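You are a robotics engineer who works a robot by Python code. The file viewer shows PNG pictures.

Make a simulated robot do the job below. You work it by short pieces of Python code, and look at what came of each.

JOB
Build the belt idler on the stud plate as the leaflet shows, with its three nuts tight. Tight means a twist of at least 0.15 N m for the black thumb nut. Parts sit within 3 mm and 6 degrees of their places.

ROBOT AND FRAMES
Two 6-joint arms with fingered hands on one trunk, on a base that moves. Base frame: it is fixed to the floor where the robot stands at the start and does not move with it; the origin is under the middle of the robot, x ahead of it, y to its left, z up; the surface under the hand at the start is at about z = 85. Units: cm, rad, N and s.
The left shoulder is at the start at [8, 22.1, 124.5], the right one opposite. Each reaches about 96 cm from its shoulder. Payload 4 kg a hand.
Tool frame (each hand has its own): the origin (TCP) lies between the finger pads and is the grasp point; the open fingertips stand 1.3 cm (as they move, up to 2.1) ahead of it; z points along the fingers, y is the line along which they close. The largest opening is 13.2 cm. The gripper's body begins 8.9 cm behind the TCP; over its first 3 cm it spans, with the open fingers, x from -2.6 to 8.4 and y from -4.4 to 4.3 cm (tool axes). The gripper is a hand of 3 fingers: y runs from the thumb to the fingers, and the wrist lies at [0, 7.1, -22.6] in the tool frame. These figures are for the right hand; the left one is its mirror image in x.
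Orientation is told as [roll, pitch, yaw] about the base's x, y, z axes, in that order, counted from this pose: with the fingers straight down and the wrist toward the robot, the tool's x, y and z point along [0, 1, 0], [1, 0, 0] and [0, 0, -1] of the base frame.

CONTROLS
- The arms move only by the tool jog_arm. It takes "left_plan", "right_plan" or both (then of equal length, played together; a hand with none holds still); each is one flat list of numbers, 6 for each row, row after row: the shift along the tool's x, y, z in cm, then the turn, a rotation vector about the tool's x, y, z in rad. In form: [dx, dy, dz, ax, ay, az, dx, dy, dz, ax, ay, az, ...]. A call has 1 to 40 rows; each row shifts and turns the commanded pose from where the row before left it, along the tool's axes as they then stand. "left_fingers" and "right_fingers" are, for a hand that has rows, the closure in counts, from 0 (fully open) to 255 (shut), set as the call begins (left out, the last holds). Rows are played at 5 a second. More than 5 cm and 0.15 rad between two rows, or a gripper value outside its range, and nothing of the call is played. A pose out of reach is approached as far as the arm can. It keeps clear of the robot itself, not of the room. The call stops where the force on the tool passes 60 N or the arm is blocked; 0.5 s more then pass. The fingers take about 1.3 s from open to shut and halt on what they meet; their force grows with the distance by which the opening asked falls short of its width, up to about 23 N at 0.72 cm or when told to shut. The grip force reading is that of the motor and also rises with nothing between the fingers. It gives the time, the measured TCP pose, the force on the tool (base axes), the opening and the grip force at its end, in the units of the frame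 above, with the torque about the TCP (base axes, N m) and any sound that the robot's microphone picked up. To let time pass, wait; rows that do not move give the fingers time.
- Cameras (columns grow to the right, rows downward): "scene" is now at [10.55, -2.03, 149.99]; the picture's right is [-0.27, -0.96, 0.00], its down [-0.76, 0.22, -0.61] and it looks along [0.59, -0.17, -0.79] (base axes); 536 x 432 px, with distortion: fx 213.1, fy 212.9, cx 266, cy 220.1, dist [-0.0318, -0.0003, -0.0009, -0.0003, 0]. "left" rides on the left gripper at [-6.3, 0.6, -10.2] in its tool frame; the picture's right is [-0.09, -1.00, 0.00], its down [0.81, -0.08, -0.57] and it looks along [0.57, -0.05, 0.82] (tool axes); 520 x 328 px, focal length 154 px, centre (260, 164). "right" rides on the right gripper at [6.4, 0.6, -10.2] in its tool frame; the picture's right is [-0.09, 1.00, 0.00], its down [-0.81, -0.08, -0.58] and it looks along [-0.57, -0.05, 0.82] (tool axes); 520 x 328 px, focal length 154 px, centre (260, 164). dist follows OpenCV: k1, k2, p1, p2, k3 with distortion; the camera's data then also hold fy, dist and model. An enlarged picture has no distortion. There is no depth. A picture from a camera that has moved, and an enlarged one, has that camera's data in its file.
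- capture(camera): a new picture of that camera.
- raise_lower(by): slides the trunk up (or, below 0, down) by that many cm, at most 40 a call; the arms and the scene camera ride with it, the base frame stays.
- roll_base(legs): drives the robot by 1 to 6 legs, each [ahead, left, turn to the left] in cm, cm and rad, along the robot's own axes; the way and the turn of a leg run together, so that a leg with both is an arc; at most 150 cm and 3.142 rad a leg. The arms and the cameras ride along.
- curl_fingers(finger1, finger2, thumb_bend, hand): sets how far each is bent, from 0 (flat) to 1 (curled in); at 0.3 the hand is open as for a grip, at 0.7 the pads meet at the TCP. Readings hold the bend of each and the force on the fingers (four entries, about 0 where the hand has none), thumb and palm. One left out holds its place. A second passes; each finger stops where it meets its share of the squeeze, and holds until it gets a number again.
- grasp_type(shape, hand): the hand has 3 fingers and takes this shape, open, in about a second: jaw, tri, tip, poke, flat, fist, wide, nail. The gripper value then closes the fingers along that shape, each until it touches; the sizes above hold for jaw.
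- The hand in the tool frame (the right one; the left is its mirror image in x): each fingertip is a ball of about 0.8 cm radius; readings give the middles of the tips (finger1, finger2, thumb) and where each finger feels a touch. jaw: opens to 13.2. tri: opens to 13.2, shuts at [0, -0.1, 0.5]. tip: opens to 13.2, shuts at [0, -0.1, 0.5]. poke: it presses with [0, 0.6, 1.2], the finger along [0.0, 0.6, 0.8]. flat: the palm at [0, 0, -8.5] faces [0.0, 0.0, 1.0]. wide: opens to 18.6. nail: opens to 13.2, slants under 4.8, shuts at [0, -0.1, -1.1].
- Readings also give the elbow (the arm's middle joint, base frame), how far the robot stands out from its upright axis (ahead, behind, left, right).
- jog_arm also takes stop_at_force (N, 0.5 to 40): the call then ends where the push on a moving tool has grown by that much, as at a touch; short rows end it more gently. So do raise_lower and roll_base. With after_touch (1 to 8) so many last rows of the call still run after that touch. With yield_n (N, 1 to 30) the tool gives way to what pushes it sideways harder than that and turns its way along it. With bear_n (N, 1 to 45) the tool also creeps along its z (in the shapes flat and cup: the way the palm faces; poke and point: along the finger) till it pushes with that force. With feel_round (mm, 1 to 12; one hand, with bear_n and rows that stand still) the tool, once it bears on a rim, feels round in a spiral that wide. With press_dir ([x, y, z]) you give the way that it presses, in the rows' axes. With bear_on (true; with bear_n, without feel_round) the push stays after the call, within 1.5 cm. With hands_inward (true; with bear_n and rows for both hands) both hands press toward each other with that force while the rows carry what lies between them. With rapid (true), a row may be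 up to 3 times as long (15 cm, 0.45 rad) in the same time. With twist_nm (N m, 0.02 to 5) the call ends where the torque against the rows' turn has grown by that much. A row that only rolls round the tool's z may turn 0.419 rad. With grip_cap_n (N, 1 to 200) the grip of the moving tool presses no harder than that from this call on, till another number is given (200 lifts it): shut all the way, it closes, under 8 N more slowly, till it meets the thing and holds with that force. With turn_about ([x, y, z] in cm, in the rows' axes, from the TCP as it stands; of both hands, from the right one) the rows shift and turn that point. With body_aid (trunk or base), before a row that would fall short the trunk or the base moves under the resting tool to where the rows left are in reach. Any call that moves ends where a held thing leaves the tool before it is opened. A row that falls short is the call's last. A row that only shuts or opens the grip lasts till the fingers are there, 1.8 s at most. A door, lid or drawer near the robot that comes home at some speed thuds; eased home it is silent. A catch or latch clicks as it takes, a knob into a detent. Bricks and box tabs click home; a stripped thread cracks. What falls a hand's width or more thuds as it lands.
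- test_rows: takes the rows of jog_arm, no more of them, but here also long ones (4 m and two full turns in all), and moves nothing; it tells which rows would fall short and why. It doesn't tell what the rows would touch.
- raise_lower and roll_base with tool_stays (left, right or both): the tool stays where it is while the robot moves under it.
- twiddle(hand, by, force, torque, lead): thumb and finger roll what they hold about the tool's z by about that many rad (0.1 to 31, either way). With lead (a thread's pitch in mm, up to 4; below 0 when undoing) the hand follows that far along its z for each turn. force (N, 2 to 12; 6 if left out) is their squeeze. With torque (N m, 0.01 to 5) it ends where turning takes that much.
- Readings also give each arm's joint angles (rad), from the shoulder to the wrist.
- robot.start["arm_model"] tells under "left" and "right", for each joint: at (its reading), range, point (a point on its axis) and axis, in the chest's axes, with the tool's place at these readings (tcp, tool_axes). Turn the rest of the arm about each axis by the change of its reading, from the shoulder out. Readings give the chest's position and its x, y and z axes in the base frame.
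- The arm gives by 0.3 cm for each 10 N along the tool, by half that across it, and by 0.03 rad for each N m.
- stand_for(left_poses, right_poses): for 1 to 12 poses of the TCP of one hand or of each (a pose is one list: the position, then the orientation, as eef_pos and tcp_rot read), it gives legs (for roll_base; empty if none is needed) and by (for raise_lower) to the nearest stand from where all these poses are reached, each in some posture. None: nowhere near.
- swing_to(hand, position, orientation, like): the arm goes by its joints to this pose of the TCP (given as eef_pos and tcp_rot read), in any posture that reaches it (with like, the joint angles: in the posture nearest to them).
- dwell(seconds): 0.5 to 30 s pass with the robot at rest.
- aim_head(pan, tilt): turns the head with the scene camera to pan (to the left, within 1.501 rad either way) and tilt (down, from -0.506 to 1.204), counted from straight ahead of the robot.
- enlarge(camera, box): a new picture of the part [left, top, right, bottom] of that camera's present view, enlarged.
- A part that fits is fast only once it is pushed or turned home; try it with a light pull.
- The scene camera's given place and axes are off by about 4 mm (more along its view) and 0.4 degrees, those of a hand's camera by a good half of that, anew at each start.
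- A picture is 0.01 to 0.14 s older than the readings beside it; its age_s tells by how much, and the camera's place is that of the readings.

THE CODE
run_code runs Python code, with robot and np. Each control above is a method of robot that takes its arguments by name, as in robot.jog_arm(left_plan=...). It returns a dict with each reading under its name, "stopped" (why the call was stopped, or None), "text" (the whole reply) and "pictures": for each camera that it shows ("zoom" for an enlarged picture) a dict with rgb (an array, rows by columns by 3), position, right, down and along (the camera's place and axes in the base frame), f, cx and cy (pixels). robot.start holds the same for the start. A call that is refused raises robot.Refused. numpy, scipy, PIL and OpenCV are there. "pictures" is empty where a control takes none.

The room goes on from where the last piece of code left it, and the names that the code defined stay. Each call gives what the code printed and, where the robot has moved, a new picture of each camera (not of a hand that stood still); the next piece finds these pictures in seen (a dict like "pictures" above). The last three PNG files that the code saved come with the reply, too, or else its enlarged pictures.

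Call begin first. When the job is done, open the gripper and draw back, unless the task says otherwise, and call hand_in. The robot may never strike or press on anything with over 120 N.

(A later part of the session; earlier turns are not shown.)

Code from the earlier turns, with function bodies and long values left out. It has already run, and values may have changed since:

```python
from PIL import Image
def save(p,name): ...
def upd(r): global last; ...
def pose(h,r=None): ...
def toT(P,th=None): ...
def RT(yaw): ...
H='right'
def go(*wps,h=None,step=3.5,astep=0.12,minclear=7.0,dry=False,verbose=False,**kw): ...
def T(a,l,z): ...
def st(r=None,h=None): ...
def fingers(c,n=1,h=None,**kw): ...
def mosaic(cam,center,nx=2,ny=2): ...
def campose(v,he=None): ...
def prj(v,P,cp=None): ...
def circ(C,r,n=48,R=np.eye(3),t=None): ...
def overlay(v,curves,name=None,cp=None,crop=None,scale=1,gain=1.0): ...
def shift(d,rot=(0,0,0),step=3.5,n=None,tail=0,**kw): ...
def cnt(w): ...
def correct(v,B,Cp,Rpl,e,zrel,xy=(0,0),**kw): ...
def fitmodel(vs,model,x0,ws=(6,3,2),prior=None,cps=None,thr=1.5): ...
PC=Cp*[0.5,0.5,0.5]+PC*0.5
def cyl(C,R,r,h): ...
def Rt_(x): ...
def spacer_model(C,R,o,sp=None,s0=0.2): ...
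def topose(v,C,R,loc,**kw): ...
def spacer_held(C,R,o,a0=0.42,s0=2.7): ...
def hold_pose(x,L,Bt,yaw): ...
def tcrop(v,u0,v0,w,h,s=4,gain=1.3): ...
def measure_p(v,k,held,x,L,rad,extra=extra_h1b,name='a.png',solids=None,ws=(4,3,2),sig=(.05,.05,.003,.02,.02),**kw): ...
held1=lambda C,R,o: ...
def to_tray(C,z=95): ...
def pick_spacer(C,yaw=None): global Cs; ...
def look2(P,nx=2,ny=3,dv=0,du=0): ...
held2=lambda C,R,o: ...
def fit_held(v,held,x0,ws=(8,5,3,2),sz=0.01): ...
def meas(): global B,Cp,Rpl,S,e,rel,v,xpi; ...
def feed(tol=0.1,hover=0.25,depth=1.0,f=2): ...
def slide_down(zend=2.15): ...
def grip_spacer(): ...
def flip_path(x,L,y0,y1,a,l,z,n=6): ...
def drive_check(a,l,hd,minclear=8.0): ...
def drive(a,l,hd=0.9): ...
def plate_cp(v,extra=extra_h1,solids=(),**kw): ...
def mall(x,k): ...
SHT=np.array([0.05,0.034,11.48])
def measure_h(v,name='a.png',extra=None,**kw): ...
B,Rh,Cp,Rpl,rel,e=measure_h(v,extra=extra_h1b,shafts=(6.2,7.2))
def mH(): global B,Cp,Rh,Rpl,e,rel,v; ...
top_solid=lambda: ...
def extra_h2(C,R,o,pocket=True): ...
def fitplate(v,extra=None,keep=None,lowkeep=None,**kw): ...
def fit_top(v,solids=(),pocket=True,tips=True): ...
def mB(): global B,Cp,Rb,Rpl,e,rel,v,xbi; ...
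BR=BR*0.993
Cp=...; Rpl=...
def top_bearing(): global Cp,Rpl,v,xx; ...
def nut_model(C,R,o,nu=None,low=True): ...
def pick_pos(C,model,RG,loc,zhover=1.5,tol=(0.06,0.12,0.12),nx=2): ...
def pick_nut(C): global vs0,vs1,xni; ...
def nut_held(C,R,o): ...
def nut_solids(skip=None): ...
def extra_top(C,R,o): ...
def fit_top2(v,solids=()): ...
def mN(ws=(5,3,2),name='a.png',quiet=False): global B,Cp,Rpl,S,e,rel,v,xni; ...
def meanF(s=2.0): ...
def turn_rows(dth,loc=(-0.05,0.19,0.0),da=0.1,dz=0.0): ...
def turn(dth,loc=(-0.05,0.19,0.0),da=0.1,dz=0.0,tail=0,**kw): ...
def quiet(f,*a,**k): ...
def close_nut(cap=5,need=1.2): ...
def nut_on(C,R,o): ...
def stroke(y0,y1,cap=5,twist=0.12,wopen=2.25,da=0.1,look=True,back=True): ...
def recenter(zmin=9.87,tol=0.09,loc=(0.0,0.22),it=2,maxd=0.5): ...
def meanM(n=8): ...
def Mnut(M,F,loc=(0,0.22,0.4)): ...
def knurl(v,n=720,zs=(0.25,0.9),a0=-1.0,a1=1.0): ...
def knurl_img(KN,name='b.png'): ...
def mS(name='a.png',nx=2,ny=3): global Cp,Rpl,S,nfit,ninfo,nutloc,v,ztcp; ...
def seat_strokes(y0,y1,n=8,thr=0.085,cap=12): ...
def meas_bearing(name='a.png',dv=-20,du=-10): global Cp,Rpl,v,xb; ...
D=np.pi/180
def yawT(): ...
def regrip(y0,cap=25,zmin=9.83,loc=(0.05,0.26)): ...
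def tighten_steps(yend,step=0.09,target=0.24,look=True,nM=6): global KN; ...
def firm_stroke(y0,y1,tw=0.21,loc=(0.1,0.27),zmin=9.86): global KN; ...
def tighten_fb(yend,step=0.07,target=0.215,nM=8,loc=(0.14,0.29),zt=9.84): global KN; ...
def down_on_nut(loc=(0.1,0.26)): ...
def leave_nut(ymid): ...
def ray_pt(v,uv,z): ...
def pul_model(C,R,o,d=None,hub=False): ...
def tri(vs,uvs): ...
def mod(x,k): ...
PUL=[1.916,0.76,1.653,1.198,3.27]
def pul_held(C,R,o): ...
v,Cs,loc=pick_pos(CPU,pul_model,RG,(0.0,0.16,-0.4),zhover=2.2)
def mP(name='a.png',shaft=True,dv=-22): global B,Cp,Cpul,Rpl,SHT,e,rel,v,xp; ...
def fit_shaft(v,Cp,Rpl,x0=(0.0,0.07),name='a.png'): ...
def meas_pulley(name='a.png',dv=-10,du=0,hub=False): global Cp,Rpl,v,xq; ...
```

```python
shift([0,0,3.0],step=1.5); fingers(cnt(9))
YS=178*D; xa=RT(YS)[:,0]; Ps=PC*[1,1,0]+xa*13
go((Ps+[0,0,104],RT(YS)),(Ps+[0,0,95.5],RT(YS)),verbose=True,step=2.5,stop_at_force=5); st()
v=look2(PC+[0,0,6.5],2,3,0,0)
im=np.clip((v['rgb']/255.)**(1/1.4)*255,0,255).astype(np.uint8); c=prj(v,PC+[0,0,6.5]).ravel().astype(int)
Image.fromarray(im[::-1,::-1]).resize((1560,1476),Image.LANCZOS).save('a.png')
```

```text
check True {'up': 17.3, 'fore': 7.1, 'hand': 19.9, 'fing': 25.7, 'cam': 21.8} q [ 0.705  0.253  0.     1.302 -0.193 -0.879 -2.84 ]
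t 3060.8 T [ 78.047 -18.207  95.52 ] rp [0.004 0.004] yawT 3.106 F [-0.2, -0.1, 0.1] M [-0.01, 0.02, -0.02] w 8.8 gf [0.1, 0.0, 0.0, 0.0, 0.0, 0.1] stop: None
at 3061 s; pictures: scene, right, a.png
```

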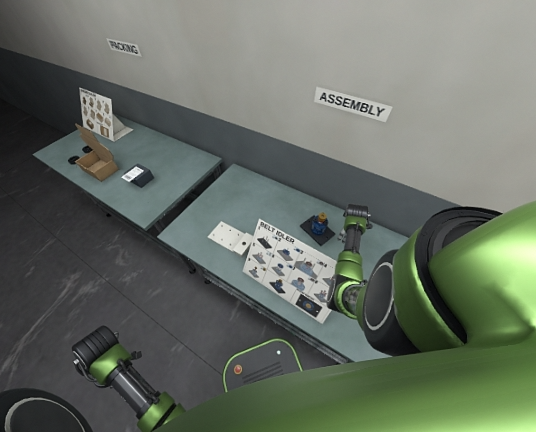

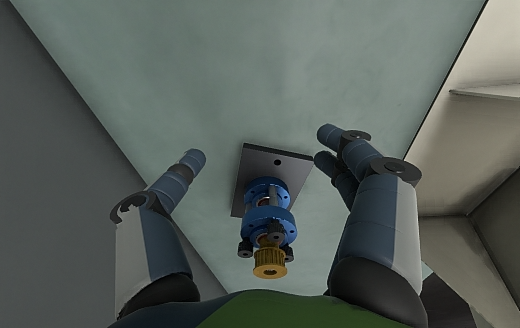

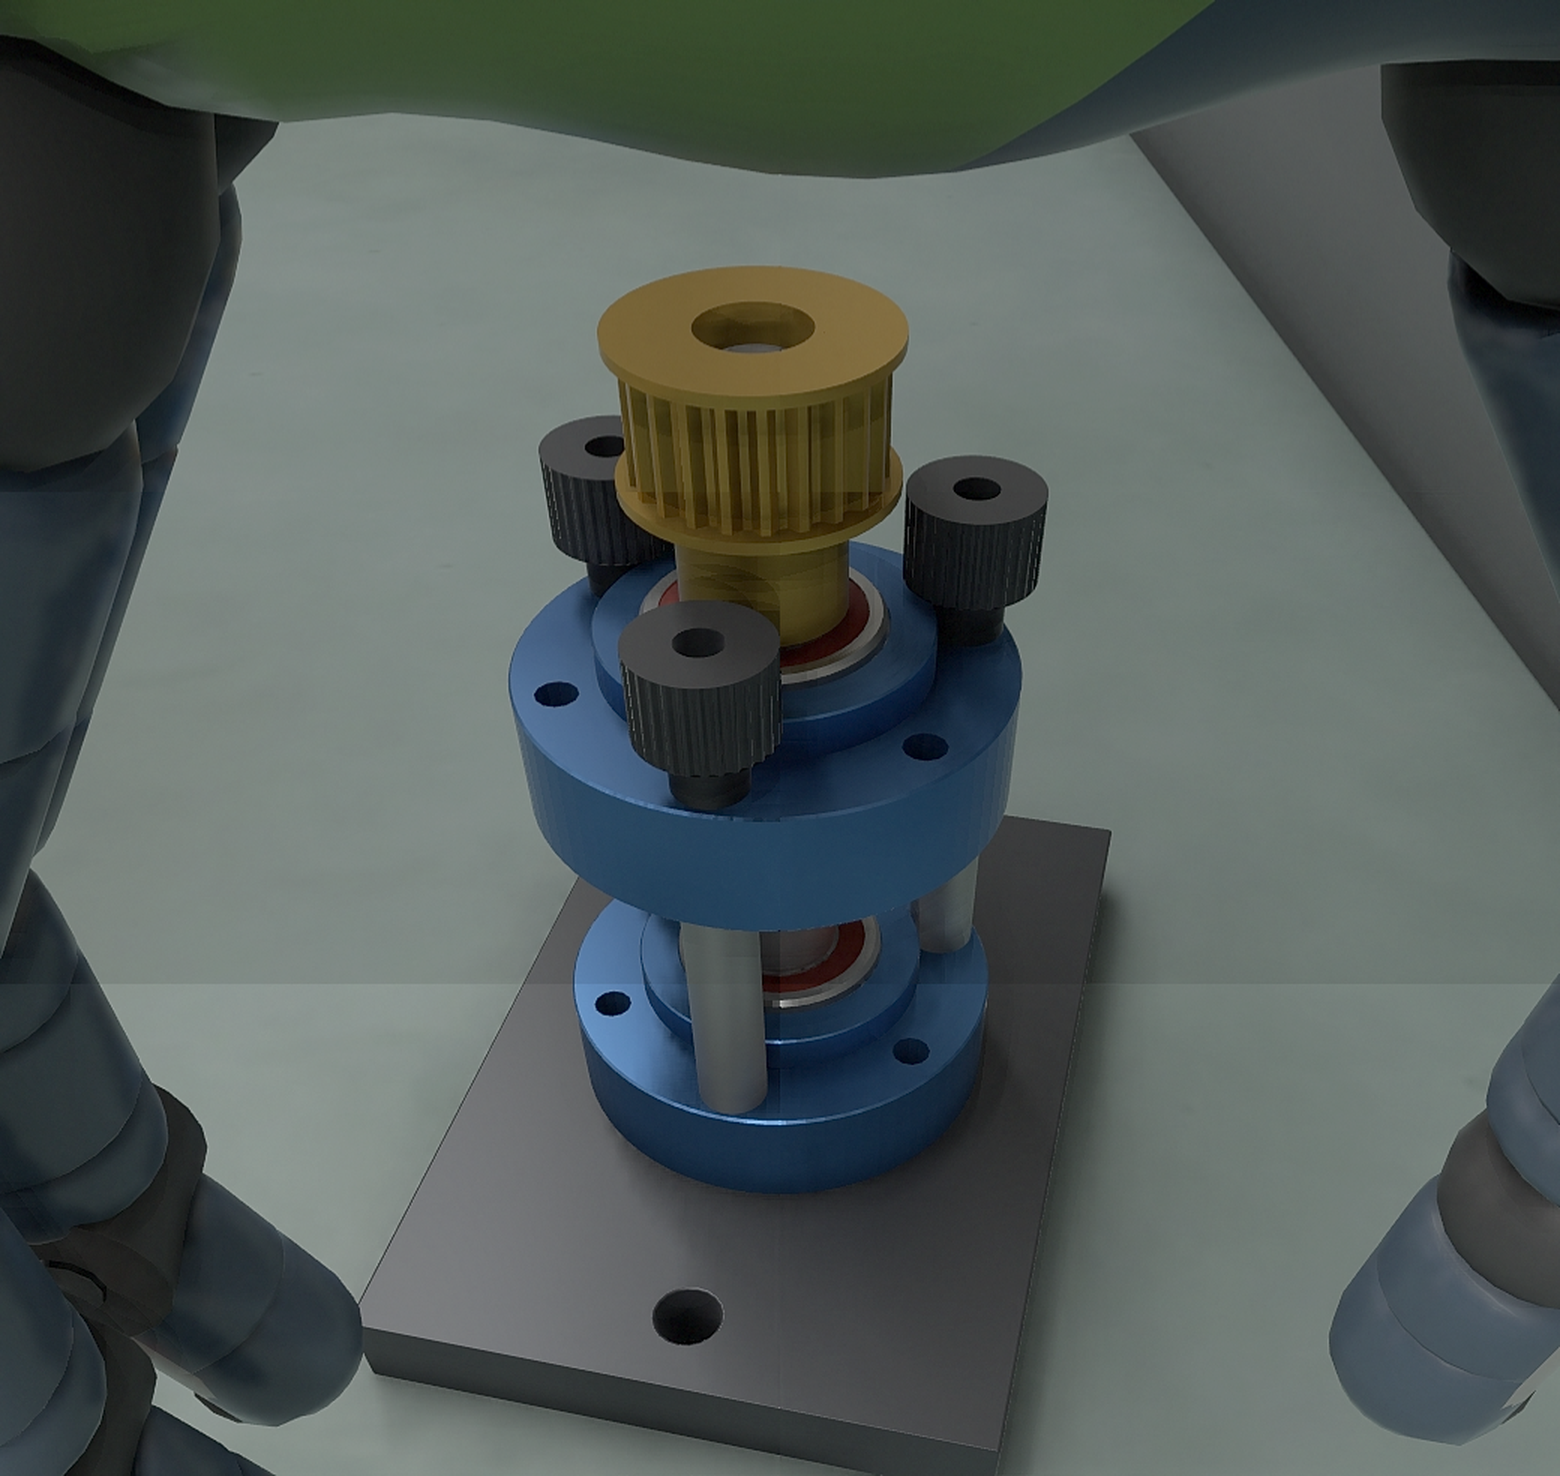

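```python
o=campose(v)[0]; I3=np.eye(3)
def side(x,k=0):
    C=PC+x[:3]
    d=o-C; a=np.arctan2(d[1],d[0])
    return [(circ(C+[0,0,7.67],3.8,R=I3,t=a+np.linspace(0.1,1.3,30)),False)]
# pulley top and flange, hub foot, bearing rings in one view
def allm(x,k=0):
    Cb=PC+np.r_[x[0],x[1],8.47+x[2]]; Ct=PC+np.r_[x[3],x[4],x[5]+x[2]]; d=o-Cb; a=np.arctan2(d[1],d[0]); t=a+np.linspace(0.2,1.3,25)
    return [(circ(Cb,BR[1],R=I3,t=t),False),(circ(Cb,BR[0],R=I3,t=t),False),(circ(Ct,PUL[0],80,I3),True),(circ(Ct,PUL[1],40,I3),True),(circ(PC+np.r_[x[3],x[4],x[6]+x[2]],PUL[3],R=I3,t=a+np.linspace(0.3,1.2,20)),False)]
xt,it=fitmodel(v,lambda x,k:[(circ(PC+x,PUL[0],80,I3),True),(circ(PC+x,PUL[1],40,I3),True)],[0,0.1,11.85],ws=(20,14,8,5,3,2),thr=0.8); print(xt,it)
x0=np.r_[xt[0],xt[1],xt[2]-11.85,xt[0],xt[1],11.85,8.47]
xa_,ia=fitmodel(v,allm,x0,ws=(5,3,2),prior=(x0,np.array([.03,.03,.2,.1,.1,.2,.3])),thr=0.5); print(xa_,ia,'gap hub-bearing %.2f'%(xa_[6]-8.47))
im=overlay(v,allm(xa_),None,crop=40,scale=4,gain=1.8); Image.fromarray(im[::-1,::-1]).save('a.png')
go((Ps+[0,0,106],RT(170*D)),(T(72,-36,112),RT(150*D)),verbose=True,step=2.5,stop_at_force=6); fingers(0,grip_cap_n=200); st()
```

```text
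[-0.077  0.303 11.867] {'med': 0.24, 'inl': 0.98, 'n': 119}
[-0.038  0.285  0.001 -0.077  0.303 11.865  8.439] {'med': 0.24, 'inl': 0.92, 'n': 173} gap hub-bearing -0.03
check True {'up': 17.9, 'fore': 7.8, 'hand': 20.5, 'fing': 22.0, 'cam': 23.3} q [ 1.03   0.158  0.     1.924 -0.253 -1.427 -2.796]
t 3074.7 T [ 72.125 -36.067 112.1  ] rp [-0.002 -0.006] yawT 2.622 F [0.7, -0.8, 0.6] M [-0.03, 0.01, 0.01] w 13.2 gf [0.1, 0.1, 0.0, 0.1, 0.0, 0.1] stop: None
at 3075 s; pictures: scene, right, a.png
```

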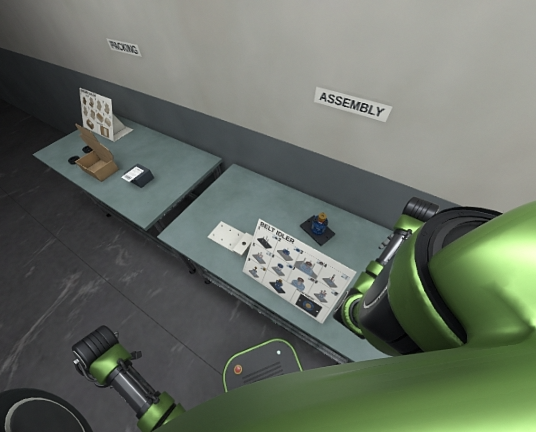

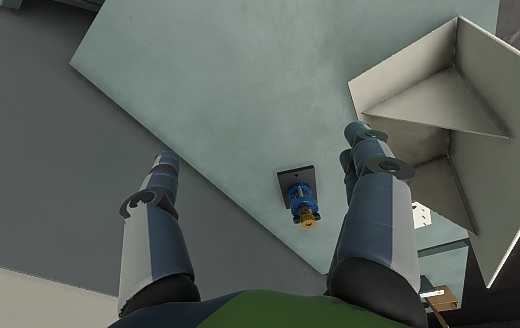

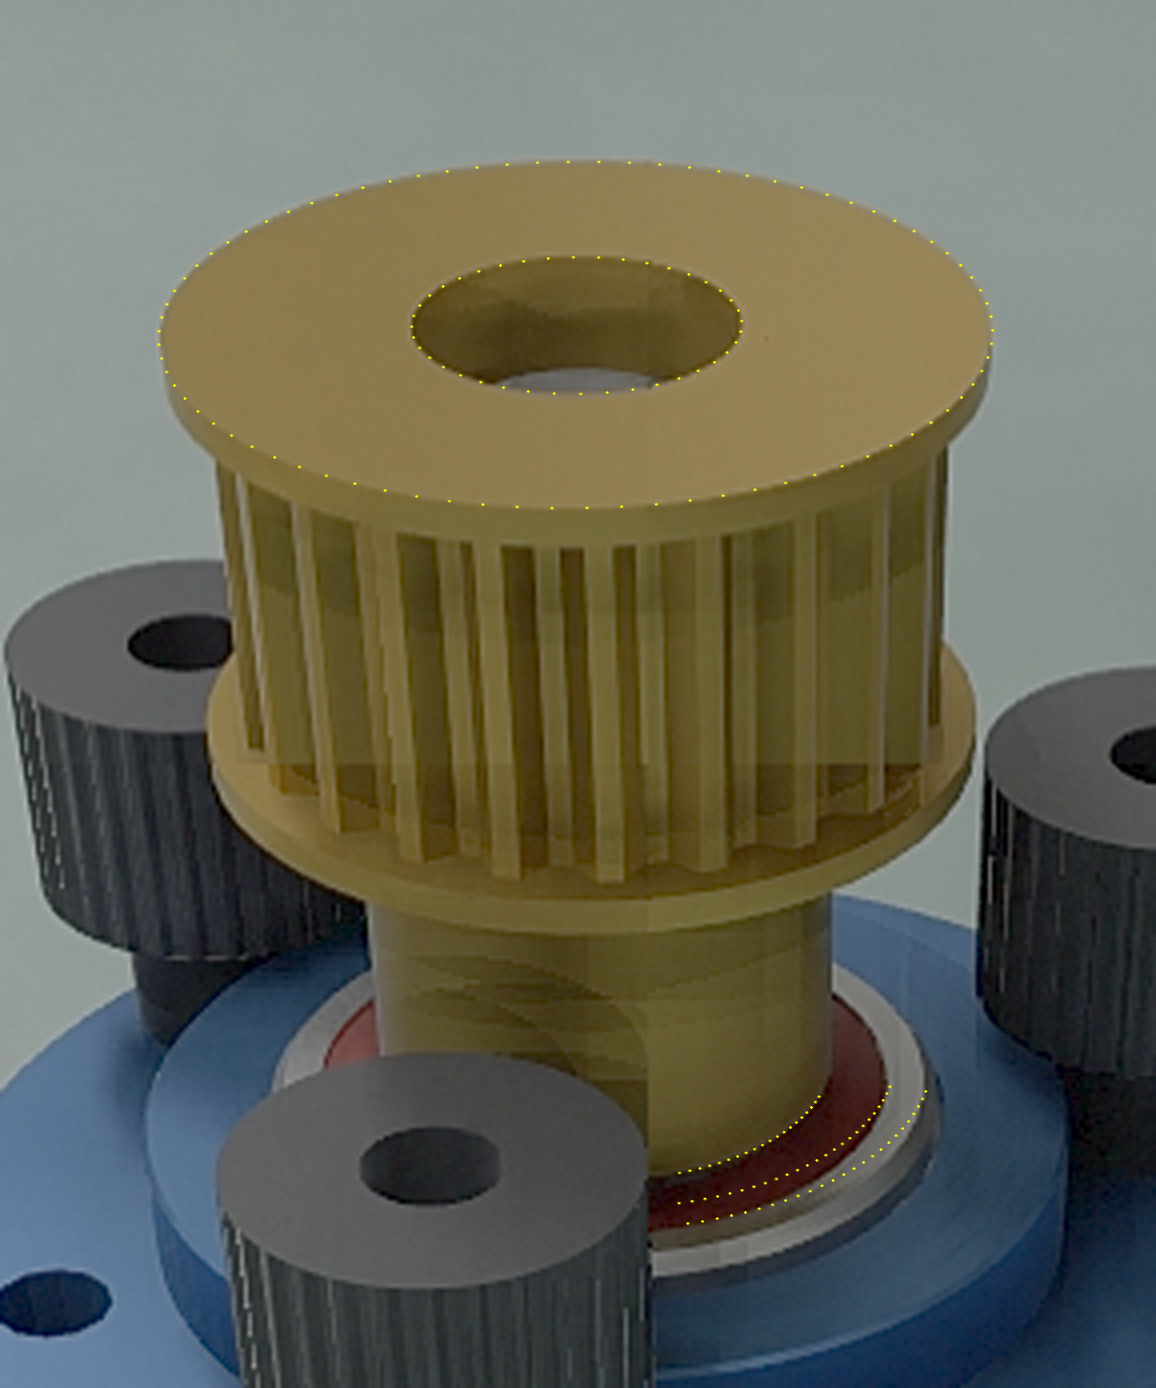

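```python
vside=v; top=PC+[0,0,11.9]
Cp,Rpl,mod,xx,info=fit_top2(v,[cyl(top,np.eye(3),2.0,1.85),cyl(top,np.eye(3),1.28,3.4)]+nut_solids()); print(xx,info)
xq,iq=fitmodel(v,lambda x,k:[(circ(Cp+Rpl@x[:3],PUL[0]*x[3],80,Rpl),True),(circ(Cp+Rpl@x[:3],PUL[1]*x[3],40,Rpl),True)],[0,0.1,11.8,1],ws=(20,14,8,5,3,2),thr=0.8,prior=(np.array([0.02,0.07,11.8,1]),np.array([.03,.03,1,1]))); print('pulley',xq,iq)
cur=mod+[(circ(Cp+Rpl@[0,0.05,8.46],r_,90,Rpl),True) for r_ in BR[:3]]
overlay(v,cur,'b.png',gain=1.6)
c=prj(v,Cp+Rpl@[0,0,8.5]).ravel().astype(int); im=np.clip((v['rgb']/255.)**(1/2.0)*255,0,255).astype(np.uint8)
Image.fromarray(im[c[1]-80:c[1]+70,c[0]-110:c[0]+110][::-1,::-1]).resize((1320,900),Image.BICUBIC).save('a.png')
```

```text
[-0.162  0.087  0.031  0.    -0.001 -0.004] {'med': 0.32, 'inl': 0.76, 'n': 314}
pulley [ 0.031  0.029 11.934  0.985] {'med': 0.23, 'inl': 0.98, 'n': 119}
at 3075 s; pictures: b.png, a.png
```

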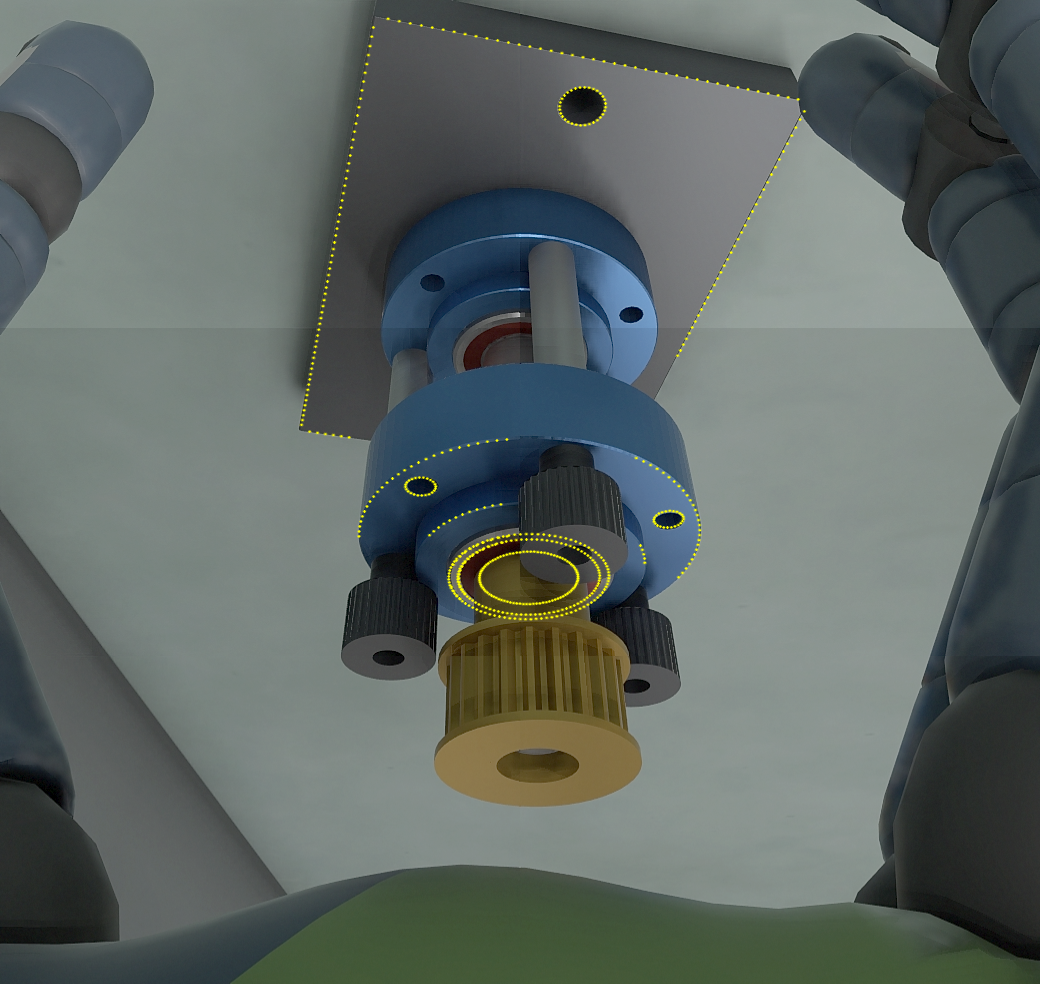

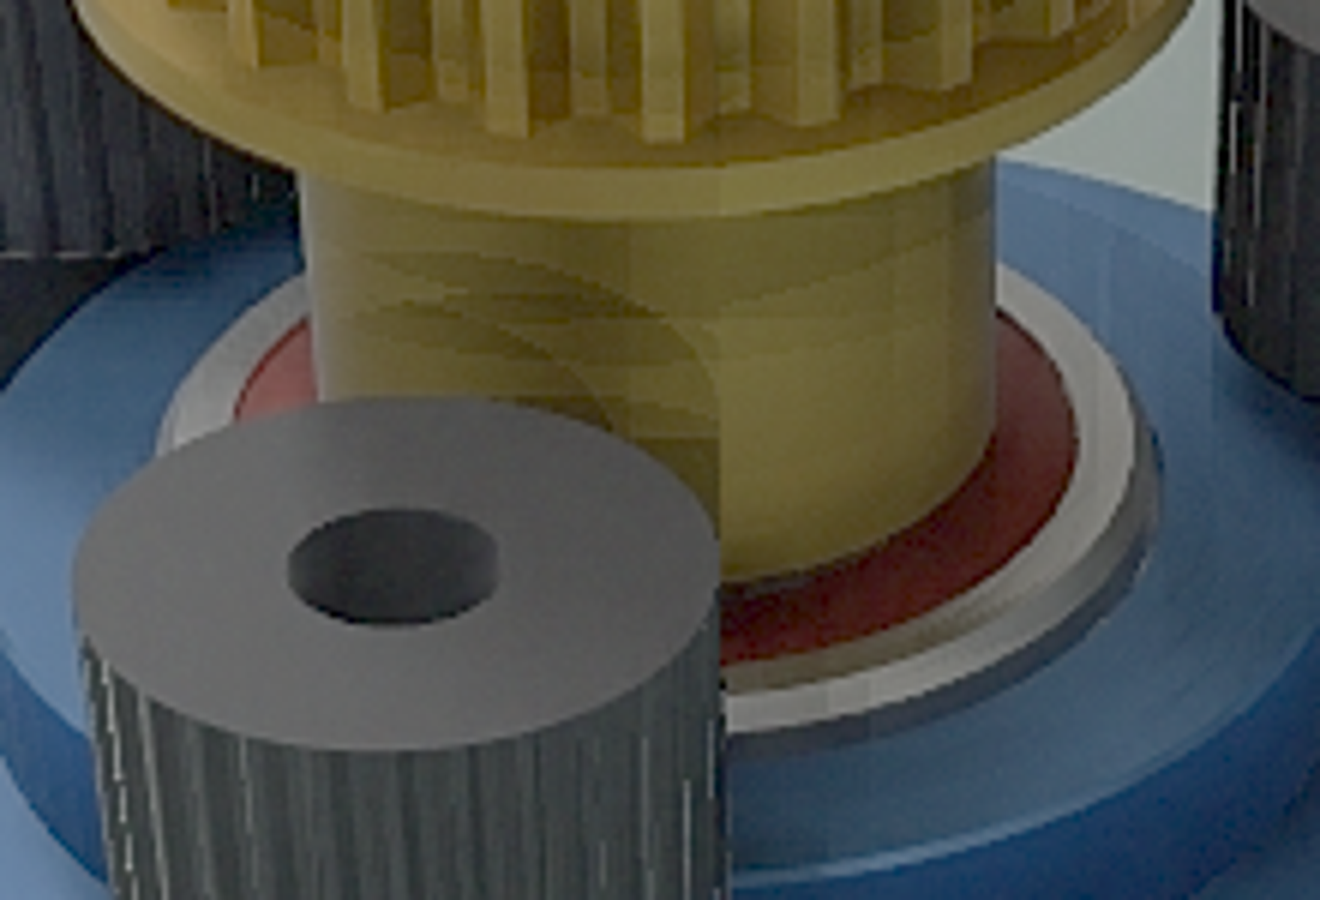

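```python
r=upd(robot.dwell(seconds=3)); st()
vv=mosaic('scene',np.array([280.,252.]),2,2); save(vv,'a.png')
```

```text
t 3077.7 T [ 72.122 -36.057 112.1  ] rp [-0.002 -0.006] yawT 2.622 F [0.0, -0.3, 0.8] M [-0.04, -0.04, 0.02] w 13.17 gf [0.0, 0.0, 0.1, 0.0, 0.0, 0.0] stop: None
tile off 1.0071146245059288 [-0.105 -1.612] (434, 536, 3)
tile off 1.0110308705658282 [-4.375  0.795] (434, 536, 3)
tile off 1.0186295674422323 [-0.669  0.71 ] (434, 536, 3)
at 3078 s; pictures: scene, a.png
```

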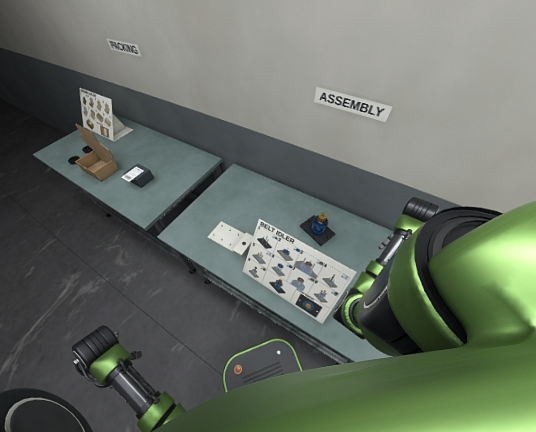

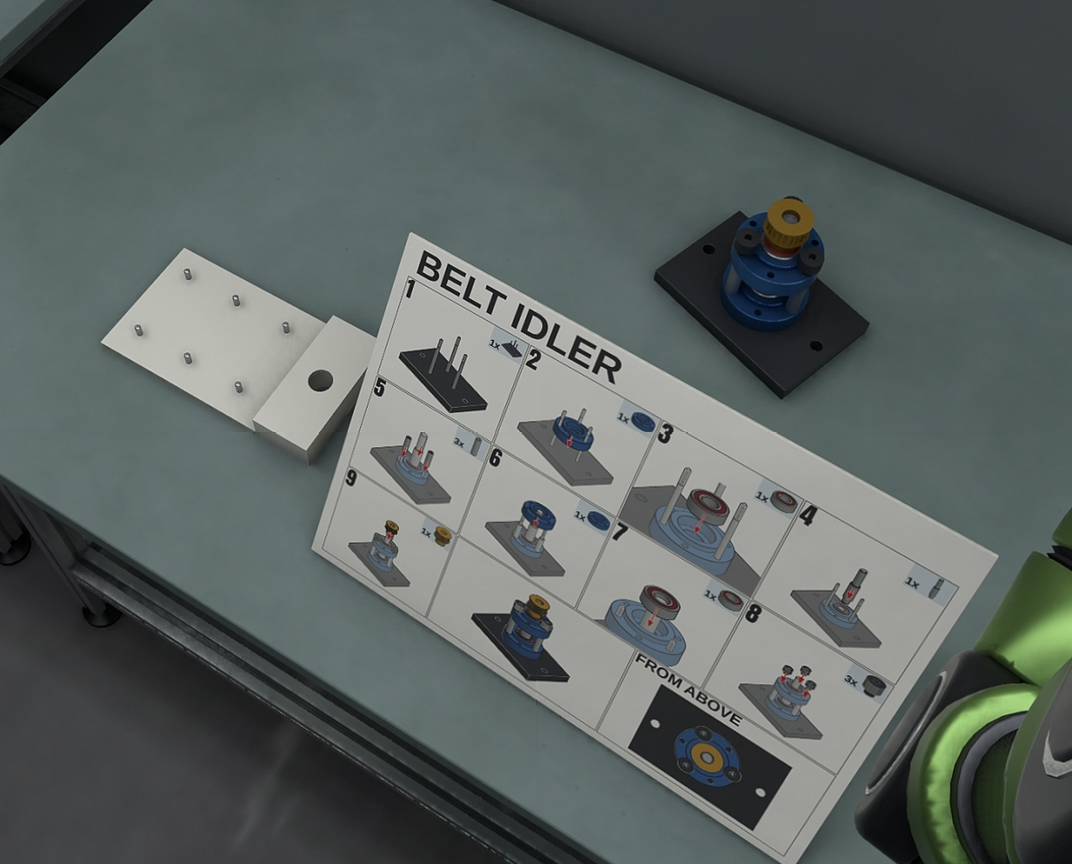

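Request:
hand_in()

```text
Handed in.
```

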